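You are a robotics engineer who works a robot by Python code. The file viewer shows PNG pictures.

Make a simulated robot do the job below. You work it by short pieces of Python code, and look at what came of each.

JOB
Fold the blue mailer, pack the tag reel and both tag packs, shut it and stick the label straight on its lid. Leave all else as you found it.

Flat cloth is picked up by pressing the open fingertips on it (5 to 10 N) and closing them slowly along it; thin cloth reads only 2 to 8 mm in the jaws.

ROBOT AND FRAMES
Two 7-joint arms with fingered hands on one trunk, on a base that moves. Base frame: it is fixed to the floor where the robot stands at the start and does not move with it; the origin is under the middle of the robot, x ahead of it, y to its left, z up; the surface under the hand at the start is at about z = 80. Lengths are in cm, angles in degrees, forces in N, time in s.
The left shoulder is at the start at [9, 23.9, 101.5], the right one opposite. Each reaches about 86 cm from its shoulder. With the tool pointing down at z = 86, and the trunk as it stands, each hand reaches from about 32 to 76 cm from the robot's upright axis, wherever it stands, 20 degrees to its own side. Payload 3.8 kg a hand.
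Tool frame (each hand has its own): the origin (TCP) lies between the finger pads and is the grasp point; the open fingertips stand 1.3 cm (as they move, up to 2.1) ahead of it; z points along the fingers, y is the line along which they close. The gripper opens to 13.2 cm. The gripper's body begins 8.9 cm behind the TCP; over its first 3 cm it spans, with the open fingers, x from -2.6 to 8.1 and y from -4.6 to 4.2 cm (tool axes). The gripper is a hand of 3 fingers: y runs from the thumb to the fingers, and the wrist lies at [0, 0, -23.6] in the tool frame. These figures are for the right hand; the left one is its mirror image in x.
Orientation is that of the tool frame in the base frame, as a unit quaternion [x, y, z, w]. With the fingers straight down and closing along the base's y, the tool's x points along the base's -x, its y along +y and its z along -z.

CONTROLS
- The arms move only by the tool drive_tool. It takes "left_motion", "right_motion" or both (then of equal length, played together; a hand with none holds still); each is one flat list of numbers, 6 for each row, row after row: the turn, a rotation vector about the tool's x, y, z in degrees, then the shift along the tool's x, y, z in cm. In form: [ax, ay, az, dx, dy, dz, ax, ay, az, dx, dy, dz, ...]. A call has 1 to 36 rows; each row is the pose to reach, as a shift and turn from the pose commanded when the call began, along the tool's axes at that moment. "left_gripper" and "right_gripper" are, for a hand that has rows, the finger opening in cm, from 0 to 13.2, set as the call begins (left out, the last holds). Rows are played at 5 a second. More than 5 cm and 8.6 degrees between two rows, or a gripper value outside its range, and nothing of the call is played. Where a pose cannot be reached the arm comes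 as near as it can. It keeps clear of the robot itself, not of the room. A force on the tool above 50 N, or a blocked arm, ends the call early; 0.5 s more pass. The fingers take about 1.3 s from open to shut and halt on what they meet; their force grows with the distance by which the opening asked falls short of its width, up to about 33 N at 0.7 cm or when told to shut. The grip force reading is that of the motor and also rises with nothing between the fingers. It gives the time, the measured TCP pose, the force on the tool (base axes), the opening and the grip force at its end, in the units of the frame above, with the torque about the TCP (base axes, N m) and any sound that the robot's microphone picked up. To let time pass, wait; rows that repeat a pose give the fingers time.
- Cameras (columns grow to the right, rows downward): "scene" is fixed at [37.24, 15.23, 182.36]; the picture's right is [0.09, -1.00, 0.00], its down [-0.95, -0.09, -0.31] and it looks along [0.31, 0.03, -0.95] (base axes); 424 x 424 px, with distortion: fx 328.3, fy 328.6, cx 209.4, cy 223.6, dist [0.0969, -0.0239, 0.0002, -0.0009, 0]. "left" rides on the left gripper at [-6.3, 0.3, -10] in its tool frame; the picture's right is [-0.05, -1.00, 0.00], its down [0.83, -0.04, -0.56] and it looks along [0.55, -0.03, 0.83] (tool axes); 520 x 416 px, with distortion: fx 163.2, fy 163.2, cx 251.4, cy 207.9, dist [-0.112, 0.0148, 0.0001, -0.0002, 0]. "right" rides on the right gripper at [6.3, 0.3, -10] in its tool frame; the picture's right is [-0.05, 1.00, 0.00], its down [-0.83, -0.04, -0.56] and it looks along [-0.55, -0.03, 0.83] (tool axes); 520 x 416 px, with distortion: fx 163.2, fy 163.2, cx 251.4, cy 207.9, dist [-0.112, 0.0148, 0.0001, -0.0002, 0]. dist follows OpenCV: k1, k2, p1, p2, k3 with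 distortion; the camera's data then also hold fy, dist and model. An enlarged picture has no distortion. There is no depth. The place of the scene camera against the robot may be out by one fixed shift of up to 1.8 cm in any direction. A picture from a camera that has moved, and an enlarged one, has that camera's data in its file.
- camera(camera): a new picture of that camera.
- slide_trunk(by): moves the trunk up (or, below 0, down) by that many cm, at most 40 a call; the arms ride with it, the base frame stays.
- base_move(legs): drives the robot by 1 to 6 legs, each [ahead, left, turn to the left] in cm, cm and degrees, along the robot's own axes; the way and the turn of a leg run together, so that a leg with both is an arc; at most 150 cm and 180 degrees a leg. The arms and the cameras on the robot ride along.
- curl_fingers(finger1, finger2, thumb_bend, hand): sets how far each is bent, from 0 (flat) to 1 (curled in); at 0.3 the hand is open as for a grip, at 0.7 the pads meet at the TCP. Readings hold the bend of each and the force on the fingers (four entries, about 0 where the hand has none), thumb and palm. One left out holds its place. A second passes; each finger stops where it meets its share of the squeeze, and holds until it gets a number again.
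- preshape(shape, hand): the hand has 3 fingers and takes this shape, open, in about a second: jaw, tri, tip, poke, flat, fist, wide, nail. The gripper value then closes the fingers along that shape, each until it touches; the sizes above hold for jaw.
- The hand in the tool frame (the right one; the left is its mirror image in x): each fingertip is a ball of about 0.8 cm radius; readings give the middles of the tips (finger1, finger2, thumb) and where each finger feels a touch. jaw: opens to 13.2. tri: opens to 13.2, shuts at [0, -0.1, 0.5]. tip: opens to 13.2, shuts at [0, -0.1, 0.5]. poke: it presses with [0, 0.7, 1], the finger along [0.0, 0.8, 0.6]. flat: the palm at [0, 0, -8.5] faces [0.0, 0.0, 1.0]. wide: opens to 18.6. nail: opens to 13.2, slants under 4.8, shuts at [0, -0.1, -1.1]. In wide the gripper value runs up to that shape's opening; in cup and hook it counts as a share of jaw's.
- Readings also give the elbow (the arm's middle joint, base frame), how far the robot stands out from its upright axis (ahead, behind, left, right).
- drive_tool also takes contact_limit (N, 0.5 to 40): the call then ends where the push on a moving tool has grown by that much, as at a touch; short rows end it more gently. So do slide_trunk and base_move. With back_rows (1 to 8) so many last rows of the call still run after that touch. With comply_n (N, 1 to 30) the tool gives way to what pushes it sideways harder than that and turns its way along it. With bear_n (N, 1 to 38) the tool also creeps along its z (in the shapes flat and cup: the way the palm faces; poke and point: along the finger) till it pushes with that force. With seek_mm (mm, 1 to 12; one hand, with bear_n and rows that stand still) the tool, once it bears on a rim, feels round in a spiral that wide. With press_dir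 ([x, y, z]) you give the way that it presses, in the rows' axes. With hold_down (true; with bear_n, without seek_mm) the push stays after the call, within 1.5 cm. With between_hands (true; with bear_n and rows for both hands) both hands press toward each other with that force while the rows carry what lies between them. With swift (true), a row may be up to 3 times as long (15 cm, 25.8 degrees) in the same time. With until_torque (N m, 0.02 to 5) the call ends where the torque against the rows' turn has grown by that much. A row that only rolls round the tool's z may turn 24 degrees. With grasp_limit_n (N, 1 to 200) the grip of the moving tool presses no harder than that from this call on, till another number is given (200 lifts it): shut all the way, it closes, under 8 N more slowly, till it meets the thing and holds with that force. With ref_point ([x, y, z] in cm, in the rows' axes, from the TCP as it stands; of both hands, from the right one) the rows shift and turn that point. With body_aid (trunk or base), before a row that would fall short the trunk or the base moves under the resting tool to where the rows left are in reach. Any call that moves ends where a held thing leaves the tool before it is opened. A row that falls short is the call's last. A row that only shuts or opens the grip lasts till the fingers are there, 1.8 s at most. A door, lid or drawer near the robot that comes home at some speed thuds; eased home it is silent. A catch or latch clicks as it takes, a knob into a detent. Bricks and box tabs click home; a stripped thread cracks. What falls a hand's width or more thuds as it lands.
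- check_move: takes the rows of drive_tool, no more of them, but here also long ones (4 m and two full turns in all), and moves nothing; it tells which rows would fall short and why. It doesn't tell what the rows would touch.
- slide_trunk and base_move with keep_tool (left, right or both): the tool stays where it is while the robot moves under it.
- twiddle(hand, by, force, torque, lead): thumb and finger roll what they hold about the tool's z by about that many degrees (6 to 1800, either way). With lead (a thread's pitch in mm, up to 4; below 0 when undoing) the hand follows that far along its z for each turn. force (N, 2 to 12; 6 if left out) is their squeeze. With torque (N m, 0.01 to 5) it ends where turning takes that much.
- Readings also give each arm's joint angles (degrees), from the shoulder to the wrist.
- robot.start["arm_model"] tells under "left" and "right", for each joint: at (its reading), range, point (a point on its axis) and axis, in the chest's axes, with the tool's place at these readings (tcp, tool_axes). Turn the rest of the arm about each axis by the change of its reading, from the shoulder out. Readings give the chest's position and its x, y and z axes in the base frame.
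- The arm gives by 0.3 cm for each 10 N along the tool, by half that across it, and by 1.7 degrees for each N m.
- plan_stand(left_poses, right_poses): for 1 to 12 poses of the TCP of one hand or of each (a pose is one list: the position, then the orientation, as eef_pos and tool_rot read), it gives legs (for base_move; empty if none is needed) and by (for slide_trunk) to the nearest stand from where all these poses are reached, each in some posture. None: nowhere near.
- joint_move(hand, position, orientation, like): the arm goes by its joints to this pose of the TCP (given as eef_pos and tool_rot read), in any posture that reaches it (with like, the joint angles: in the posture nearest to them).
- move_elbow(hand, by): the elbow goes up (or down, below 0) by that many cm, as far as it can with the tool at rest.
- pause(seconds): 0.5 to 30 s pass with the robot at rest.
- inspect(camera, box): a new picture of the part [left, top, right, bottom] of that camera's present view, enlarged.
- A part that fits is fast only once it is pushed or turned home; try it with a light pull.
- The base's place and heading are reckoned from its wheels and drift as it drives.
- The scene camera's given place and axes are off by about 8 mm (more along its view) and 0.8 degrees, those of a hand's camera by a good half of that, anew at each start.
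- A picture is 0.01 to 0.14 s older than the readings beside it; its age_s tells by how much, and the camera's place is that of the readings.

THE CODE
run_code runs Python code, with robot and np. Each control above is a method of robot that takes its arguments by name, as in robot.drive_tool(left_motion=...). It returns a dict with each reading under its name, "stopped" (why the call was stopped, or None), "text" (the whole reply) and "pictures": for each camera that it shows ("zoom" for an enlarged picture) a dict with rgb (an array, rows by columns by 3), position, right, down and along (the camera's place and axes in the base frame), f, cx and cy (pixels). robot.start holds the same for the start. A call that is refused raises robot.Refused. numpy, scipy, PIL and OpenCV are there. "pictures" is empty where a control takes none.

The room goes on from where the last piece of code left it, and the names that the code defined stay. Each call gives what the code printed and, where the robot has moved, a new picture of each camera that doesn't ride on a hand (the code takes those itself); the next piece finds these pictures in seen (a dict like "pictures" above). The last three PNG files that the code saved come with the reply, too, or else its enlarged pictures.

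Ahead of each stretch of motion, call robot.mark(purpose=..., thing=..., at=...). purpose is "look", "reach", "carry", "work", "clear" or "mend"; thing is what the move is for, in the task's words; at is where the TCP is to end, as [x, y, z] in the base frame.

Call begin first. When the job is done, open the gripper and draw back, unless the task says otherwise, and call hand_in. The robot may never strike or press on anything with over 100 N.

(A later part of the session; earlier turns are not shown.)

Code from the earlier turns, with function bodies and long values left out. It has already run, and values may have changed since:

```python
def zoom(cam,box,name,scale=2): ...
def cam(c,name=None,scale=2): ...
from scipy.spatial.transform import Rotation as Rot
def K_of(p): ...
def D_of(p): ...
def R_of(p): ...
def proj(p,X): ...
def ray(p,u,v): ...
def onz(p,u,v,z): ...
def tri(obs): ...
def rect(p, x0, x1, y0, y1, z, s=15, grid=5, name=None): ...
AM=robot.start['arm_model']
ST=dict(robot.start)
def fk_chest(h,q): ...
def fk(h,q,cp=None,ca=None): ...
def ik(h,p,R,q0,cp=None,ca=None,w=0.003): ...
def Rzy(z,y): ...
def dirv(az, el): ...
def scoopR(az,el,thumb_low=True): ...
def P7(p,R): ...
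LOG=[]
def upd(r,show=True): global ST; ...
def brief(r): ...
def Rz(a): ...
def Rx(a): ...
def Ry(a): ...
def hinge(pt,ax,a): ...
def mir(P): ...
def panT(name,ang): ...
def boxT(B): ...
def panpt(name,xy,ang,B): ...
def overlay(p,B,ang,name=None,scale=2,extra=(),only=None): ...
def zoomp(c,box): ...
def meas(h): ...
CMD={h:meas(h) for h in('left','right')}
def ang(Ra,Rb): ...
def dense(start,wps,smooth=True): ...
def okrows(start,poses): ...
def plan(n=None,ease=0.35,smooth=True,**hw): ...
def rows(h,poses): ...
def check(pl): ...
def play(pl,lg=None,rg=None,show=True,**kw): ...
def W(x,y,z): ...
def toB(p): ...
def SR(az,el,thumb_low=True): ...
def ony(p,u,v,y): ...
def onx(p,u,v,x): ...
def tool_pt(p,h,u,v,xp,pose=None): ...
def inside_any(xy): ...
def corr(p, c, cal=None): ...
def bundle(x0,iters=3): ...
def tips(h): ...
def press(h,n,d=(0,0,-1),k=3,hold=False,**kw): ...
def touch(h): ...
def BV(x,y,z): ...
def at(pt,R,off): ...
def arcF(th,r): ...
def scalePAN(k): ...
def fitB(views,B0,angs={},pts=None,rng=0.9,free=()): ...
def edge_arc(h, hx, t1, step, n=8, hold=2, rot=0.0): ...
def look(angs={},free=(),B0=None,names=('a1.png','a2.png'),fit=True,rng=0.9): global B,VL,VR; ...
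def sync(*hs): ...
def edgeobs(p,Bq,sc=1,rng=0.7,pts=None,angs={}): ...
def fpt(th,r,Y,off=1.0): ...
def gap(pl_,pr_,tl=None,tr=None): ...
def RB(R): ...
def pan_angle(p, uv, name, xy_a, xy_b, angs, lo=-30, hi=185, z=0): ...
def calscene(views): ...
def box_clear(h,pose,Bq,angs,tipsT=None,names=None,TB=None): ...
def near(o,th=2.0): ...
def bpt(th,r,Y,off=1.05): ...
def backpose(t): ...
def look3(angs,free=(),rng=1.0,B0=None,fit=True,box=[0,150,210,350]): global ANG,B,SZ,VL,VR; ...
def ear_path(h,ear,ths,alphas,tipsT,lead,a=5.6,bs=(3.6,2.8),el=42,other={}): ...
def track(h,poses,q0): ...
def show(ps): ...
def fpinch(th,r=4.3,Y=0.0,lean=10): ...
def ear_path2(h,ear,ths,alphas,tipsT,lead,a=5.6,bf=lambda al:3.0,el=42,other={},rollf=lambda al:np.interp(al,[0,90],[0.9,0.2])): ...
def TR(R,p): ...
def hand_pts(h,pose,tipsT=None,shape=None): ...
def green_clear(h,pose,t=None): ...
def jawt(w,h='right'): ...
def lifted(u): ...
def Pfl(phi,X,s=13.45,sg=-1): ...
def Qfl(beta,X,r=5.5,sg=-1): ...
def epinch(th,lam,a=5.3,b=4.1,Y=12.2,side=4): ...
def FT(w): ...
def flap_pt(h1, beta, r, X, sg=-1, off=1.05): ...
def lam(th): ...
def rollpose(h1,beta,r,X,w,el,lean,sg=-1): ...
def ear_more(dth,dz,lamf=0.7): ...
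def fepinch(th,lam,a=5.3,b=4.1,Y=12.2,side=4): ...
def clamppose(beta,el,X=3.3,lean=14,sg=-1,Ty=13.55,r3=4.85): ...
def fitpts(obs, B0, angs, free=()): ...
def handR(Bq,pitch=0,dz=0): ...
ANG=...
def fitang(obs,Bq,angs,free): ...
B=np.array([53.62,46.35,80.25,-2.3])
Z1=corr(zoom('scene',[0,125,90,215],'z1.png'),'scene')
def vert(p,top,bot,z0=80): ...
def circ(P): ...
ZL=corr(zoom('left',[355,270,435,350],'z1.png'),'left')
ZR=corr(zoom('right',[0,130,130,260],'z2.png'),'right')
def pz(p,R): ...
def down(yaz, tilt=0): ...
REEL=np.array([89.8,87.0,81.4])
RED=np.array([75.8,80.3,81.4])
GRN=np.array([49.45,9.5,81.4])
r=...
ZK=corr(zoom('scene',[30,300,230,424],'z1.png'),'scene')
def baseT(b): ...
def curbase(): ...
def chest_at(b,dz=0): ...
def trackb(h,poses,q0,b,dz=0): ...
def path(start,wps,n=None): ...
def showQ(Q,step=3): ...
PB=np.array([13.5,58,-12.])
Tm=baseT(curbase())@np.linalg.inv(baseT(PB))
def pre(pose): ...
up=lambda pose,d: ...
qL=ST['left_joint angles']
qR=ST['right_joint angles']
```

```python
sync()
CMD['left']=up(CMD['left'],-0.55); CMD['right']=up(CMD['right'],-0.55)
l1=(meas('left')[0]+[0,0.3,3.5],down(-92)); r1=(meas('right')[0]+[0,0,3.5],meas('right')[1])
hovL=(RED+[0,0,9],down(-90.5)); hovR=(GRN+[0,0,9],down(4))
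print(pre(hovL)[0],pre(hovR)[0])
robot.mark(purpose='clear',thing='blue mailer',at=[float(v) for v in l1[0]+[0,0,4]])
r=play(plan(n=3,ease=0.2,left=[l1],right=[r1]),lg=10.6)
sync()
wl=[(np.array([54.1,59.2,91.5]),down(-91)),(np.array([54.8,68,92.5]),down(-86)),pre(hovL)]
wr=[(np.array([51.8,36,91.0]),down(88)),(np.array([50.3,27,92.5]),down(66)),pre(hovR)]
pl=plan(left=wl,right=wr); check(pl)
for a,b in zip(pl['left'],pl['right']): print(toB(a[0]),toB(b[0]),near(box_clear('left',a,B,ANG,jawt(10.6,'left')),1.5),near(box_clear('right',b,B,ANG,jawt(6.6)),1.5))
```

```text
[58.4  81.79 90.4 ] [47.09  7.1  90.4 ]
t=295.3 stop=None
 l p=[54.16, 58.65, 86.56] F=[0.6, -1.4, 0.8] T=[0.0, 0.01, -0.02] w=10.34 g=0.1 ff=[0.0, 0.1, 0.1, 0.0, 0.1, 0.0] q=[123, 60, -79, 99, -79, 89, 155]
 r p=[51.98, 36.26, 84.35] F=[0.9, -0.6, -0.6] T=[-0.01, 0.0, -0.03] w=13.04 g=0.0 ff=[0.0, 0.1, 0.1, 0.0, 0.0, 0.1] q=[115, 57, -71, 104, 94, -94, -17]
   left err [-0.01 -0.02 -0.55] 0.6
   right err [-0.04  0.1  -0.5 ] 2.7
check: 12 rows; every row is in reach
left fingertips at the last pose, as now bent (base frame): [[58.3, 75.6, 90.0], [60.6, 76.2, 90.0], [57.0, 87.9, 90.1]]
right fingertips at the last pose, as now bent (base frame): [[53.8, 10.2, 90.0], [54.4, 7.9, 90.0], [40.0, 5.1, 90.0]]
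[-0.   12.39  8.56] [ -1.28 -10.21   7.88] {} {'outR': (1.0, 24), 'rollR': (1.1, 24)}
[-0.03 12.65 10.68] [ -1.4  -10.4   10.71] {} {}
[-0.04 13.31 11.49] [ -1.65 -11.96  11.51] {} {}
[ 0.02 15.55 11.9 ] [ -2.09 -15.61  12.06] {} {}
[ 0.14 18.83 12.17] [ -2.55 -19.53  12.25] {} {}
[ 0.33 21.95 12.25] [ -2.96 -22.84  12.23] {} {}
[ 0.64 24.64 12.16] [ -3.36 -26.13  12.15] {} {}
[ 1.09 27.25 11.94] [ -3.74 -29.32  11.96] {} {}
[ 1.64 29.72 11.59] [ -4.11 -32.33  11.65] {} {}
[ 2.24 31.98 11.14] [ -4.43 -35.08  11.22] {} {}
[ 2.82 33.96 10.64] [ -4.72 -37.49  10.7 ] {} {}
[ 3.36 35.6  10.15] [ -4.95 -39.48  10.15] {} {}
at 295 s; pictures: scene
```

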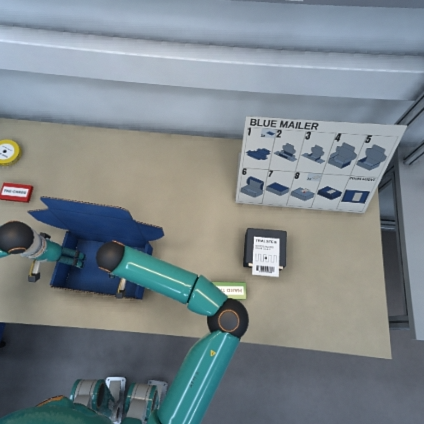

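```python
robot.mark(purpose='reach',thing='both tag packs',at=[float(v) for v in hovL[0]])
r=play(pl,rg=6.6)
def leg_to(b):
    c=curbase(); d=(Rz(-c[2])@np.r_[b[0]-c[0],b[1]-c[1],0])[:2]; t=b[2]-c[2]; h=np.radians(t)/2
    v=(Rz(-t/2)@np.r_[d,0])[:2]/(np.sinc(h/np.pi)); return [float(v[0]),float(v[1]),float(t)]
SZ0=corr(zoom('scene',[10,170,190,350],'z0.png'),'scene')
lg_=leg_to(PB); print(lg_)
r=upd(robot.base_move(legs=[lg_])); sync(); print(curbase(),r['text'][:200])
VL=corr(cam('left','vl.png'),'left'); VR=corr(cam('right','vr.png'),'right')
```

```text
t=298.8 stop=None
 l p=[58.11, 81.7, 90.48] F=[0.3, -0.2, 0.7] T=[0.02, -0.01, 0.05] w=10.36 g=0.0 ff=[0.1, 0.0, 0.0, 0.0, 0.1, 0.0] q=[119, 83, -78, 88, -77, 94, 133]
 r p=[47.15, 7.18, 90.38] F=[-1.1, -0.3, 0.2] T=[-0.02, 0.01, 0.01] w=6.54 g=0.0 ff=[0.0, 0.1, 0.0, 0.1, 0.0, 0.0] q=[108, 104, -68, 109, 106, -93, 16]
   left err [-0.29 -0.09  0.08] 0.2
   right err [ 0.06  0.08 -0.02] 0.1
[10.317527432918105, 11.96319370966223, -11.8]
t=300.9 stop=None
 l p=[75.39, 80.45, 90.36] F=[0.7, -0.4, 0.4] T=[0.03, 0.0, 0.02] w=10.36 g=0.1 ff=[0.1, 0.1, 0.0, 0.1, 0.0, 0.0] q=[119, 83, -78, 88, -77, 94, 133]
 r p=[49.43, 9.52, 90.35] F=[0.3, 0.2, 0.9] T=[-0.01, 0.02, 0.01] w=6.54 g=0.1 ff=[0.1, 0.0, 0.0, 0.1, 0.0, 0.1] q=[108, 104, -68, 109, 106, -93, 16]
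[ 13.43  57.86 -12.  ] t: 300.9
left_eef_pos: [75.39, 80.45, 90.36]
left_tool_rot: [1.0, -0.003, -0.001, 0.0]
left_force: [0.7, -0.4, 0.4]
left_wrist_torque: [0.03, 0.0, 0.02]
left_width: 10.36
left_finger_force: 0.1
left_s
at 301 s; pictures: scene, z0.png, vl.png, vr.png
```

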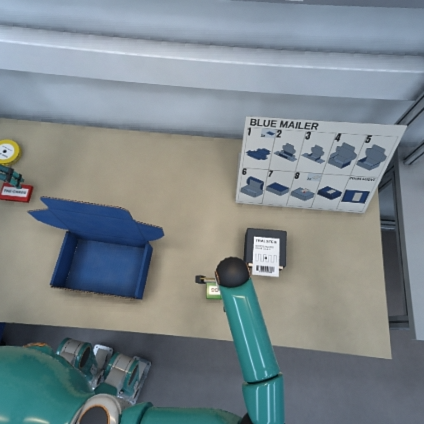

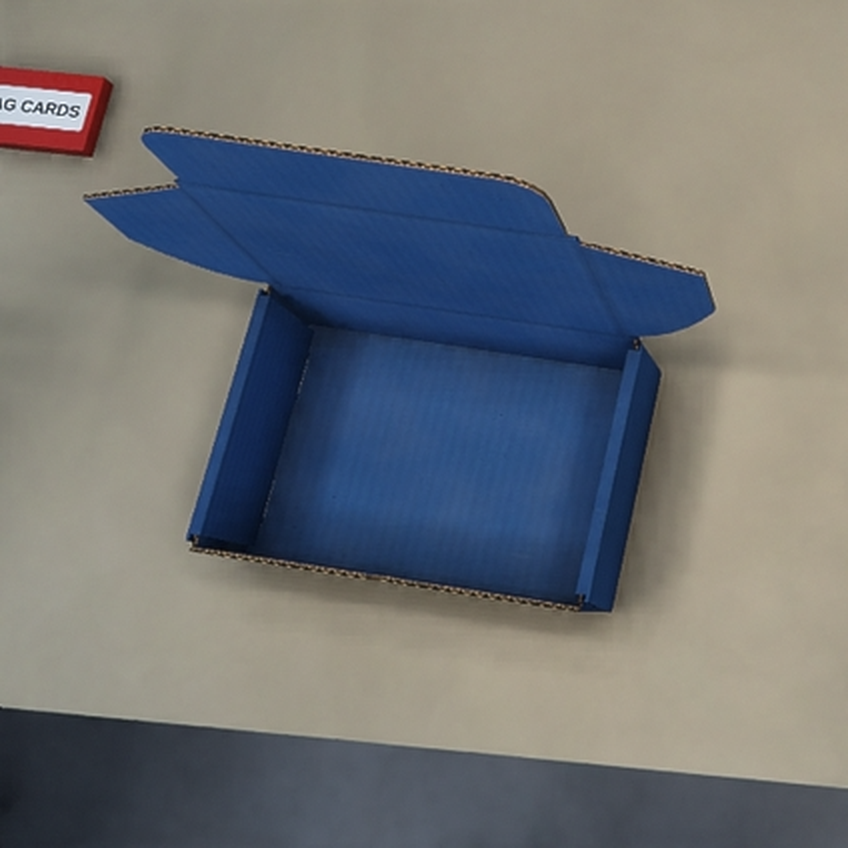

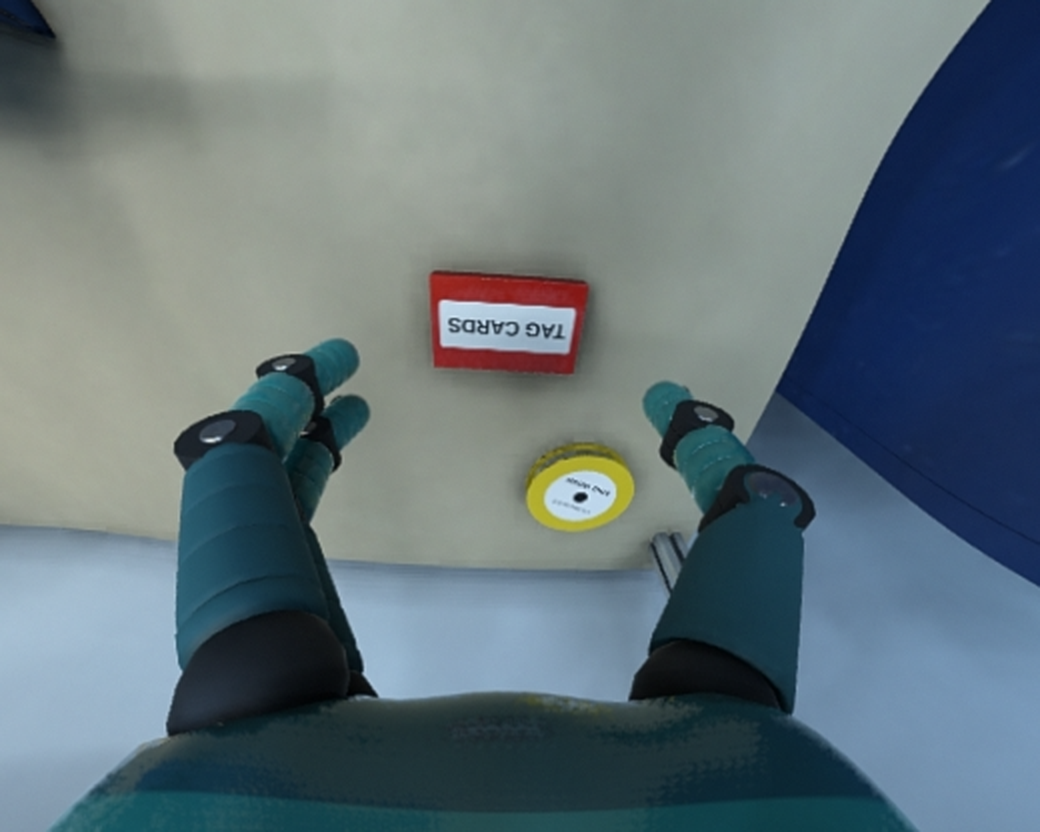

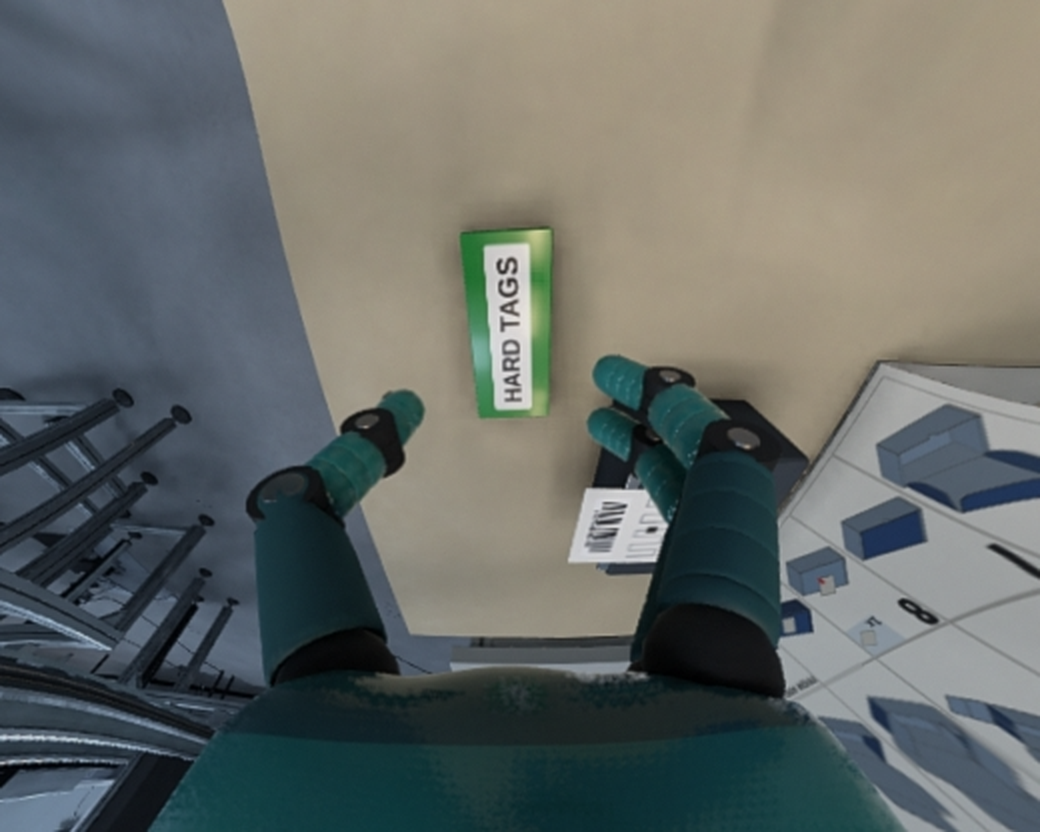

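```python
RP=np.array([onz(VL,u/2,v/2,81.3) for u,v in [(430,274),(588,284),(574,374),(435,367)]]); print(RP,RP.mean(0),np.linalg.norm(np.roll(RP,-1,0)-RP,axis=1))
GP2=np.array([onz(VR,u/2,v/2,81.5) for u,v in [(461,235),(552,230),(548,415),(479,417)]]); print(GP2,GP2.mean(0),np.linalg.norm(np.roll(GP2,-1,0)-GP2,axis=1))
def yaw_of(P): 
    d=(P[1]-P[0])+(P[2]-P[3]); e=(P[3]-P[0])+(P[2]-P[1]); return np.degrees(np.arctan2(d[1],d[0])),np.degrees(np.arctan2(e[1],e[0]))
print(yaw_of(RP),yaw_of(GP2))
print('reel',onz(VL,581/2,496.5/2,81.5))
ZLr=corr(zoom('left',[250,205,330,275],'z1.png'),'left')
ZRl=corr(zoom('right',[270,215,370,300],'z2.png'),'right')
Bs,As=fitB([SZ0],B,ANG,free=('back','front','lid'),rng=1.0) if 'lid' in ANG else fitB([SZ0],B,dict(ANG,lid=0),free=('back','front','lid'),rng=1.0)
overlay(SZ0,Bs,As,'z3.png')
```

```text
[[72.87 76.26 81.3 ]
 [73.   85.05 81.3 ]
 [78.61 85.12 81.3 ]
 [78.53 76.21 81.3 ]] [75.75 80.66 81.3 ] [8.8  5.61 8.91 5.66]
[[47.01 15.08 81.5 ]
 [51.86 15.41 81.5 ]
 [52.64  3.66 81.5 ]
 [47.73  3.38 81.5 ]] [49.81  9.38 81.5 ] [ 4.86 11.78  4.91 11.72]
(np.float64(89.3315647201756), np.float64(0.0859446301074326)) (np.float64(3.5745166551348673), np.float64(-86.32183916214201))
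reel [89.66 87.55 81.5 ]
fit [73] [52.83 46.42 80.25 -2.85] {'front': 86.1, 'back': 80.1, 'beL': 90.0, 'feL': 90.0, 'beR': 90.0, 'feR': 91.0, 'outR': 90.0, 'rollR': 90.0, 'inR': 90.0, 'outL': 90.0, 'rollL': 90.0, 'inL': 90.0, 'lid': 4.7} rms 0.067
at 301 s; pictures: z1.png, z2.png, z3.png
```

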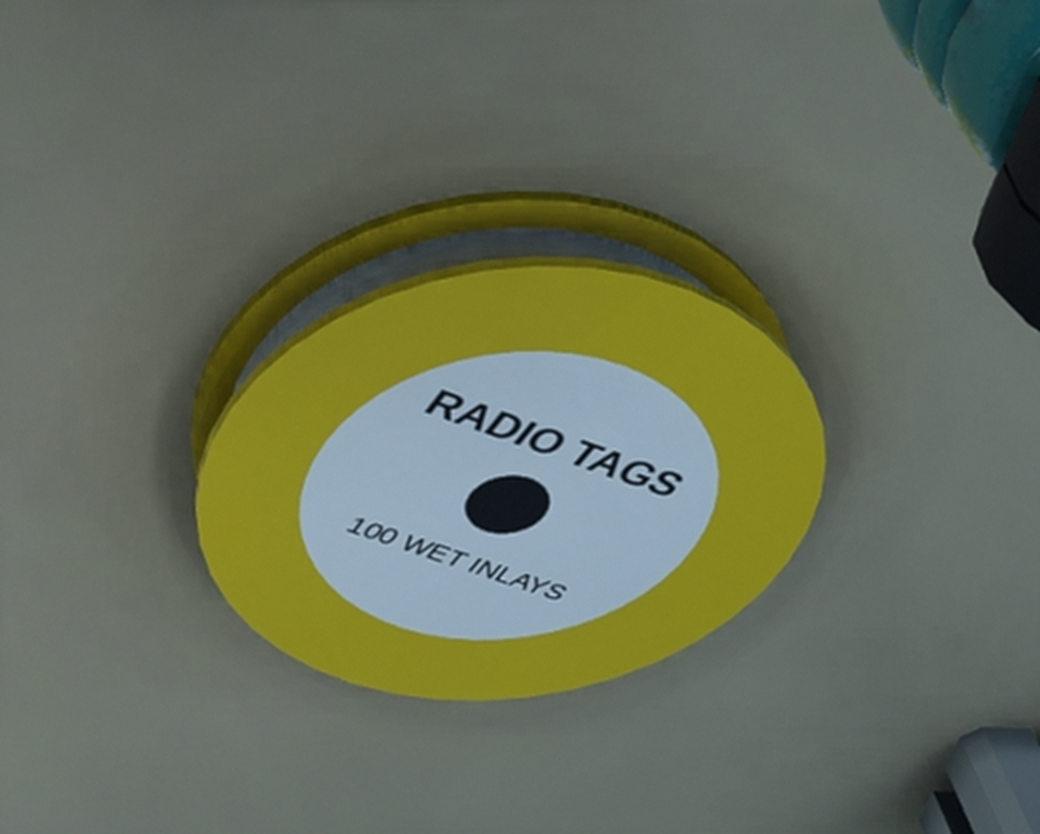

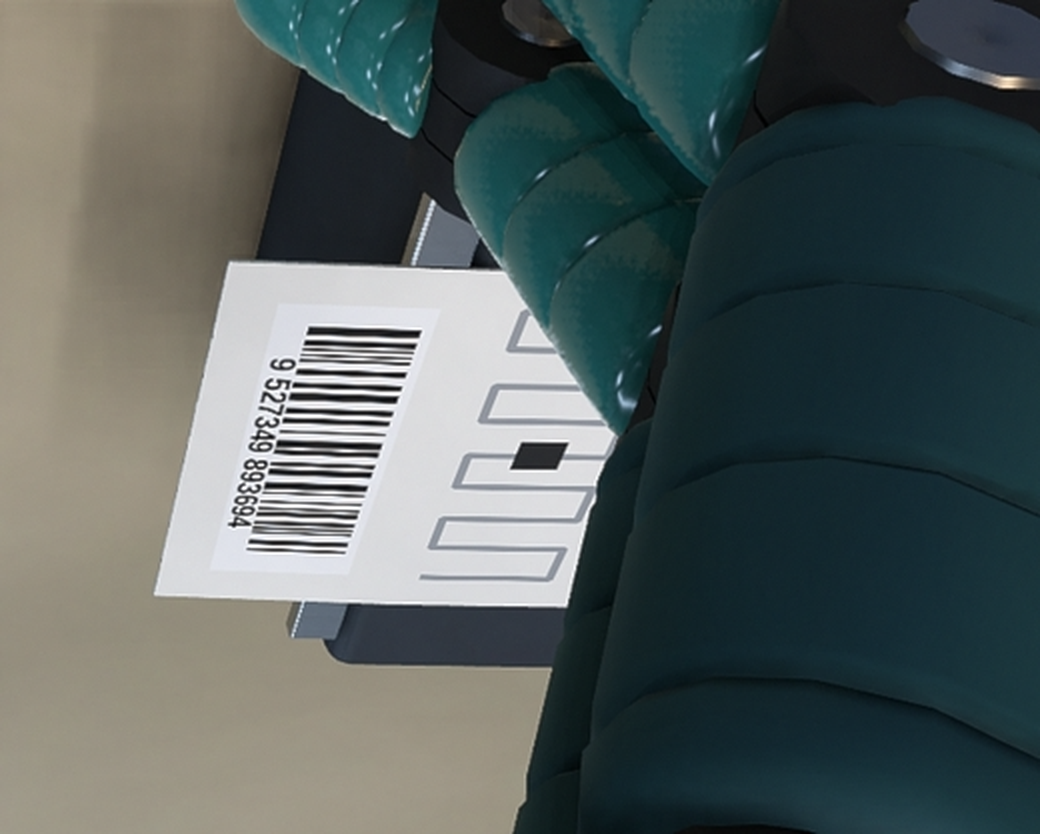

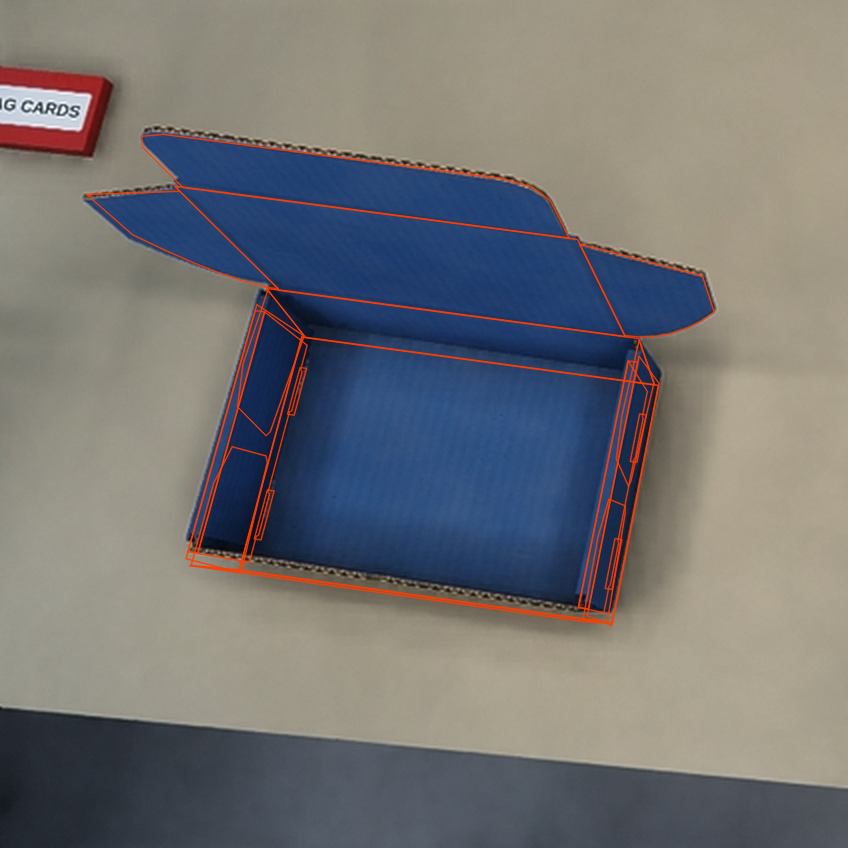

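```python
gL=(np.array([75.75,80.66,81.35]),down(-90.3)); gR=(np.array([49.81,9.38,81.35]),down(3.6))
pl=plan(n=5,ease=0.7,left=[up(gL,4),gL],right=[up(gR,4),gR]); check(pl)
robot.mark(purpose='reach',thing='both tag packs',at=[float(v) for v in gR[0]])
r=play(pl)
r=play({'left':[gL]*4,'right':[gR]*4},lg=0,rg=0,grasp_limit_n=14)
VL=corr(cam('left','vl.png'),'left'); VR=corr(cam('right','vr.png'),'right')
```

```text
check: 5 rows; every row is in reach
left fingertips at the last pose, as now bent (base frame): [[74.5, 74.5, 80.9], [76.9, 74.5, 80.9], [75.8, 86.8, 81.0]]
right fingertips at the last pose, as now bent (base frame): [[53.7, 10.9, 81.0], [53.8, 8.5, 81.0], [45.5, 9.1, 81.1]]
t=302.3 stop=None
 l p=[75.66, 80.58, 81.33] F=[0.3, 0.2, -0.9] T=[-0.06, 0.0, -0.01] w=10.36 g=0.1 ff=[0.0, 0.0, 0.1, 0.1, 0.1, 0.0] q=[110, 82, -80, 90, -81, 83, 134]
 r p=[49.78, 9.42, 81.41] F=[0.0, 1.1, 1.1] T=[0.03, -0.06, 0.0] w=6.52 g=0.1 ff=[1.1, 0.6, 0.1, 0.0, 0.0, 0.0] q=[98, 103, -72, 112, 100, -79, 18]
  >right_touch: [[1.02, 4.23, 1.38], [-1.24, 4.11, 1.34], -]
   left err [-0.09 -0.08 -0.02] 0.1
   right err [-0.03  0.04  0.06] 0.2
t=304.2 stop=None
 l p=[75.76, 80.56, 81.47] F=[0.7, -0.5, 0.8] T=[0.02, 0.02, 0.03] w=8.27 g=14.2 ff=[6.8, 6.9, 0.1, 0.0, 13.4, 0.0] q=[110, 82, -80, 90, -81, 83, 134]
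 r p=[49.78, 9.4, 81.41] F=[1.1, -1.1, 0.9] T=[-0.02, -0.09, 0.02] w=4.54 g=14.4 ff=[7.3, 7.8, 0.1, 0.0, 13.1, 0.0] q=[98, 103, -72, 112, 100, -79, 18]
  >left_touch: [[-1.14, 4.26, 0.52], [1.26, 4.4, 0.61], [0.04, -4.63, 0.29]]
  >right_touch: [[1.23, 2.57, 0.56], [-1.22, 2.56, 0.54], [-0.04, -2.38, 0.33]]
   left err [ 0.01 -0.1   0.12] 0.1
   right err [-0.03  0.02  0.06] 0.2
at 304 s; pictures: scene, vl.png, vr.png
```

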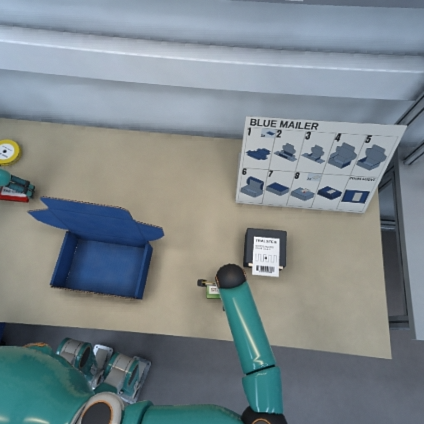

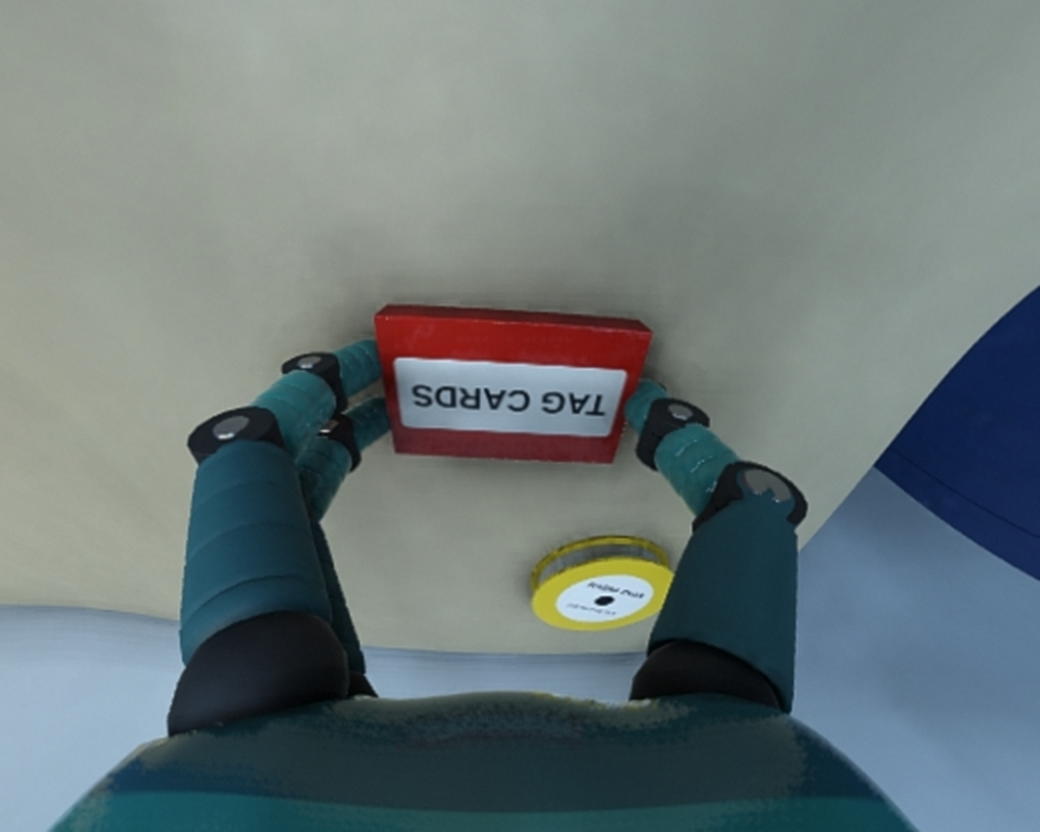

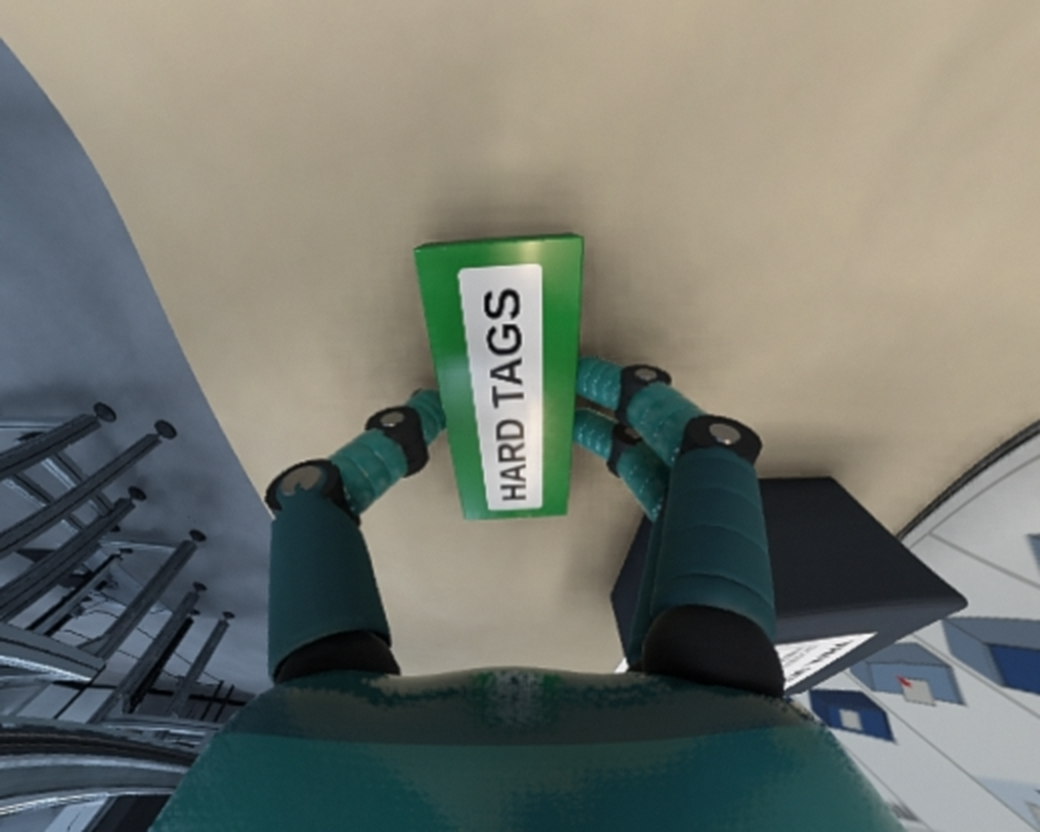

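```python
RP=np.array([onz(VL,u/2,v/2,81.3) for u,v in [(374,317),(653,333),(613,463),(395,453)]]); GP2=np.array([onz(VR,u/2,v/2,81.5) for u,v in [(415,250),(584,238),(567,515),(464,519)]])
pL,RL=meas('left'); pR,RR=meas('right')
REDt=(RP-pL)@RL; GRNt=(GP2-pR)@RR; print(REDt,REDt.mean(0),GRNt,GRNt.mean(0))
print('reel',tri([(VL,604/2,600/2),(ZLr,507/2,503/2)]),tri([(VL,604/2,600/2),(Z1,61/2,258/2)]))
B=np.array([53.7,46.45,80.25,-2.4]); ANG['lid']=0
wr=[up(gR,5),(np.array([50.2,14,91.5]),down(20)),(W(-0.8,-16,12),down(66)),(W(0.4,-1.85,10.8),down(87.6))]
wl=[up(gL,5),(np.array([72,80,91]),down(-100)),(np.array([62,77,92]),down(-130)),(np.array([55.5,72.5,92]),down(-155))]
pl=plan(left=wl,right=wr); check(pl)
for a,b in zip(pl['left'],pl['right']): print(toB(a[0]),toB(b[0]),near(box_clear('left',a,B,ANG),3),near(box_clear('right',b,B,ANG),2), gap(a,b)[0])
showQ(trackb('left',pl['left'],ST['left_joint angles'],curbase()),5);showQ(trackb('right',pl['right'],ST['right_joint angles'],curbase()),5)
```

```text
[[-2.8   4.14  0.18]
 [-2.77 -4.69  0.18]
 [ 2.74 -4.68  0.16]
 [ 2.68  4.17  0.16]] [-0.04 -0.27  0.17] [[ 5.85 -2.4  -0.1 ]
 [ 5.9   2.49 -0.08]
 [-5.95  2.6  -0.08]
 [-6.01 -2.4  -0.1 ]] [-0.05  0.07 -0.09]
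reel (array([89.9 , 87.56, 81.36]), [0.007942557952356976, 0.007942557952344286]) (array([90.06, 87.48, 81.18]), [0.1673680292616938, 0.1673680292616929])
check: 14 rows; every row is in reach
left fingertips at the last pose, as now bent (base frame): [[50.5, 71.5, 91.6], [51.5, 69.3, 91.6], [60.3, 74.7, 91.7]]
right fingertips at the last pose, as now bent (base frame): [[52.8, 47.7, 90.7], [55.2, 47.7, 90.7], [53.7, 41.5, 90.8]]
[20.6  35.1   3.44] [ -2.33 -37.2    4.22] {'table': (2.3, 12)} {} 61.2
[20.6  35.1   5.92] [ -2.33 -37.07   6.99] {} {} 61.2
[19.41 34.86  8.72] [ -2.26 -35.37   9.61] {} {} 59.3
[16.94 34.3  10.73] [ -2.15 -32.77  11.22] {} {} 55.9
[14.92 33.76 11.11] [ -2.01 -30.4   11.48] {} {} 53.1
[12.82 33.13 11.4 ] [ -1.82 -27.87  11.68] {} {} 50.1
[10.74 32.43 11.6 ] [ -1.59 -25.16  11.83] {} {} 46.0
[ 8.76 31.66 11.72] [ -1.34 -22.26  11.93] {} {} 41.9
[ 6.94 30.84 11.75] [ -1.07 -19.16  11.98] {} {} 37.7
[ 5.32 29.92 11.75] [ -0.79 -15.88  12.  ] {} {} 33.5
[ 3.87 28.92 11.75] [ -0.49 -12.31  11.85] {} {} 29.1
[ 2.61 27.91 11.75] [-0.18 -8.58 11.53] {} {} 24.6
[ 1.56 26.95 11.75] [ 0.13 -5.01 11.15] {} {} 20.0
[ 0.71 26.1  11.75] [ 0.4  -1.85 10.8 ] {} {} 16.0
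0 [112  83 -79  89 -80  86 134] 0.0 [ 52.  99. 109.]
5 [119  91 -74 106 -74  95 124] 0.01 [ 49. 102. 112.]
10 [121  94 -71 126 -70  94 112] 0.0 [ 48. 103. 113.]
13 [122  91 -69 132 -68  93 107] 0.0 [ 49. 102. 113.]
0 [101 103 -70 111 102 -84  17] 0.01 [ 21.   2. 111.]
5 [111  95 -63 116 107 -97   4] 0.0 [ 26.   3. 111.]
10 [118  70 -62 119 106 -99  -7] 0.01 [ 38.   9. 110.]
13 [122  52 -65 113 103 -98 -10] 0.01 [ 45.  16. 110.]
at 304 s; pictures: scene
```

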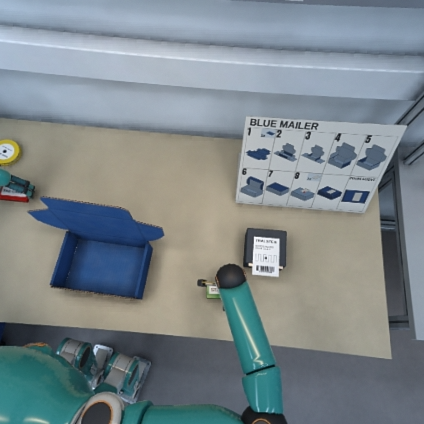

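```python
robot.mark(purpose='carry',thing='green tag pack',at=[float(v) for v in W(0.5,-1.85,1.3)])
r=play(pl)
VL=corr(cam('left','vl.png'),'left'); VR=corr(cam('right'),'right'); overlay(VR,B,ANG,'vr.png',only=['base','front','back','outL','outR','inL','inR','lid'])
```

```text
t=305.5 stop=stopped in row 5 (left hand): the held thing left the tool; the commanded pose is now the measured one
 l p=[74.68, 80.46, 88.26] F=[-0.3, 0.4, 0.6] T=[0.01, -0.01, -0.01] w=4.1 g=0.1 ff=[0.0, 0.1, 0.0, 0.0, 0.0, 0.1] q=[117, 84, -78, 90, -78, 91, 131]
 r p=[49.94, 10.89, 89.16] F=[-0.2, 0.2, -0.9] T=[-0.02, 0.0, -0.01] w=4.54 g=14.3 ff=[6.4, 6.8, 0.1, 0.1, 13.1, 0.1] q=[104, 103, -64, 111, 105, -91, 13]
  >right_touch: [[1.07, 2.43, 0.47], [-1.14, 2.55, 0.49], [-0.07, -2.38, 0.41]]
at 306 s; pictures: scene, vl.png, vr.png
```

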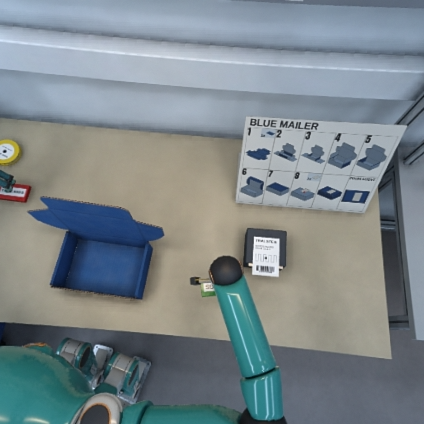

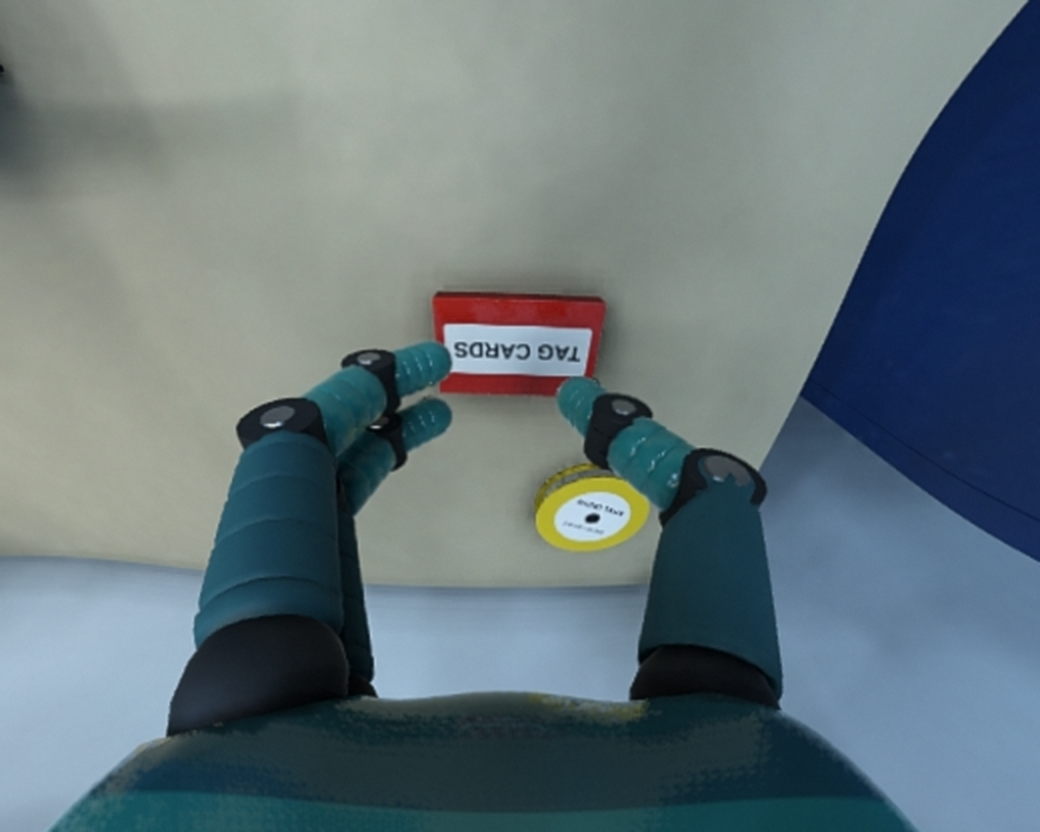

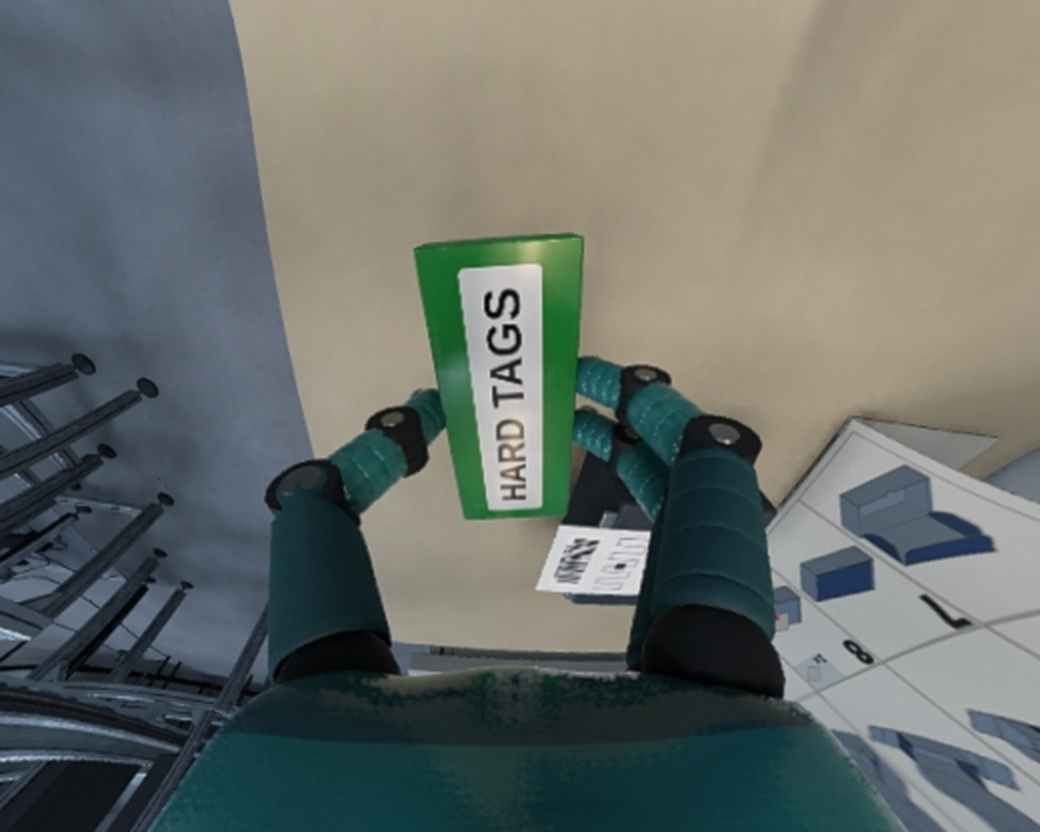

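```python
RP=np.array([onz(VL,u/2,v/2,81.25) for u,v in [(433,295),(606,301),(590,393),(440,391)]]); print(RP,RP.mean(0),yaw_of(RP),np.linalg.norm(np.roll(RP,-1,0)-RP,axis=1))
print([ (l['t'],l['left_fingertips']) for l in LOG[-4:]])
c=RP.mean(0); ya=(yaw_of(RP)[0]-90+yaw_of(RP)[1])/2
gL=(np.array([c[0],c[1]-0.15,81.3]),down(-90+ya)@Rx(-1.2)); print('thumb z',(gL[0]+gL[1]@np.array(jawt(9,'left')[2]))[2],'finger z',(gL[0]+gL[1]@np.array(jawt(9,'left')[0]))[2])
wr=[(np.array([50.3,15,91.6]),down(23)),(W(-0.8,-16,12),down(66)),(W(0.4,-1.85,10.8),down(87.6))]
pr=plan(right=wr); n=len(pr['right'])
pl_=plan(n=n-2,ease=0.8,left=[up(gL,4.5),gL])['left']+[gL]*2
pl={'left':pl_,'right':pr['right']}; check(pl)
```

```text
[[72.6  77.04 81.25]
 [72.93 85.86 81.25]
 [78.36 85.72 81.25]
 [78.18 76.79 81.25]] [75.52 81.35 81.25] (np.float64(88.34743670695353), np.float64(-1.9540628291060638)) [8.83 5.43 8.93 5.59]
[(300.9, [[-1.18, 6.12, 0.52], [1.2, 6.12, 0.49], [-0.04, -6.22, 0.37]]), (302.3, [[-1.18, 6.12, 0.52], [1.2, 6.12, 0.49], [-0.04, -6.22, 0.37]]), (304.2, [[-1.24, 4.91, 0.44], [1.21, 4.97, 0.51], [-0.01, -5.3, 0.45]]), (305.5, [[-1.26, 2.79, 0.51], [1.23, 2.83, 0.46], [-0.01, -2.94, 0.47]])]
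thumb z 80.78699865923993 finger z 80.91215160463854
check: 12 rows; every row is in reach
left fingertips at the last pose, as now bent (base frame): [[74.4, 80.5, 80.8], [76.8, 80.3, 80.8], [75.6, 82.6, 80.9]]
right fingertips at the last pose, as now bent (base frame): [[52.8, 47.8, 90.6], [55.2, 47.7, 90.6], [53.7, 41.5, 90.7]]
at 307 s; pictures: scene
```

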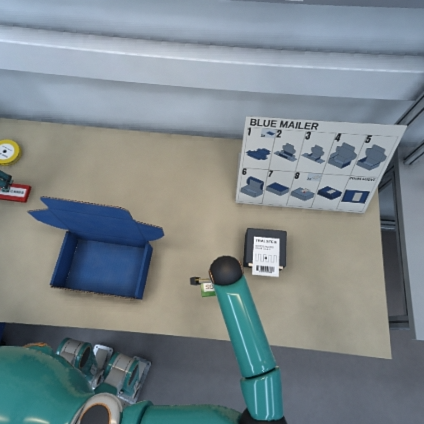

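```python
gL=(np.array([c[0],c[1]-0.1,81.15]),down(-90+ya)@Rx(-0.7))
pl_=plan(n=n-2,ease=0.8,left=[up(gL,4.5),gL])['left']+[gL]*2
pl={'left':pl_,'right':pr['right']}
robot.mark(purpose='mend',thing='red tag pack',at=[float(v) for v in gL[0]])
r=play(pl,lg=10.6)
print(ST['left_fingertips'])
VL=corr(cam('left','vl.png'),'left'); VR=corr(cam('right'),'right'); overlay(VR,B,ANG,'vr.png',only=['base','front','back','outL','outR','inL','inR','lid'])
```

```text
t=309.8 stop=None
 l p=[75.56, 81.41, 81.23] F=[-0.4, 0.1, 2.4] T=[0.07, 0.01, -0.03] w=10.27 g=0.1 ff=[0.6, 0.3, 0.0, 0.1, 1.5, 0.1] q=[109, 83, -80, 90, -81, 83, 131]
 r p=[53.96, 44.58, 91.12] F=[0.2, -0.4, -0.7] T=[-0.02, 0.0, -0.03] w=4.53 g=14.4 ff=[6.3, 6.7, 0.0, 0.0, 13.0, 0.0] q=[121, 51, -63, 113, 102, -100, -9]
  >left_touch: [[-1.19, 6.48, 1.34], -, [0.0, -6.67, 1.19]]
  >right_touch: [[1.1, 2.51, 0.56], [-1.17, 2.63, 0.47], [0.06, -2.33, 0.42]]
   left err [0.04 0.16 0.08] 0.4
   right err [-0.06 -0.    0.07] 0.5
[[-1.25, 6.06, 0.48], [1.19, 6.14, 0.44], [-0.03, -6.16, 0.38]]
at 310 s; pictures: scene, vl.png, vr.png
```

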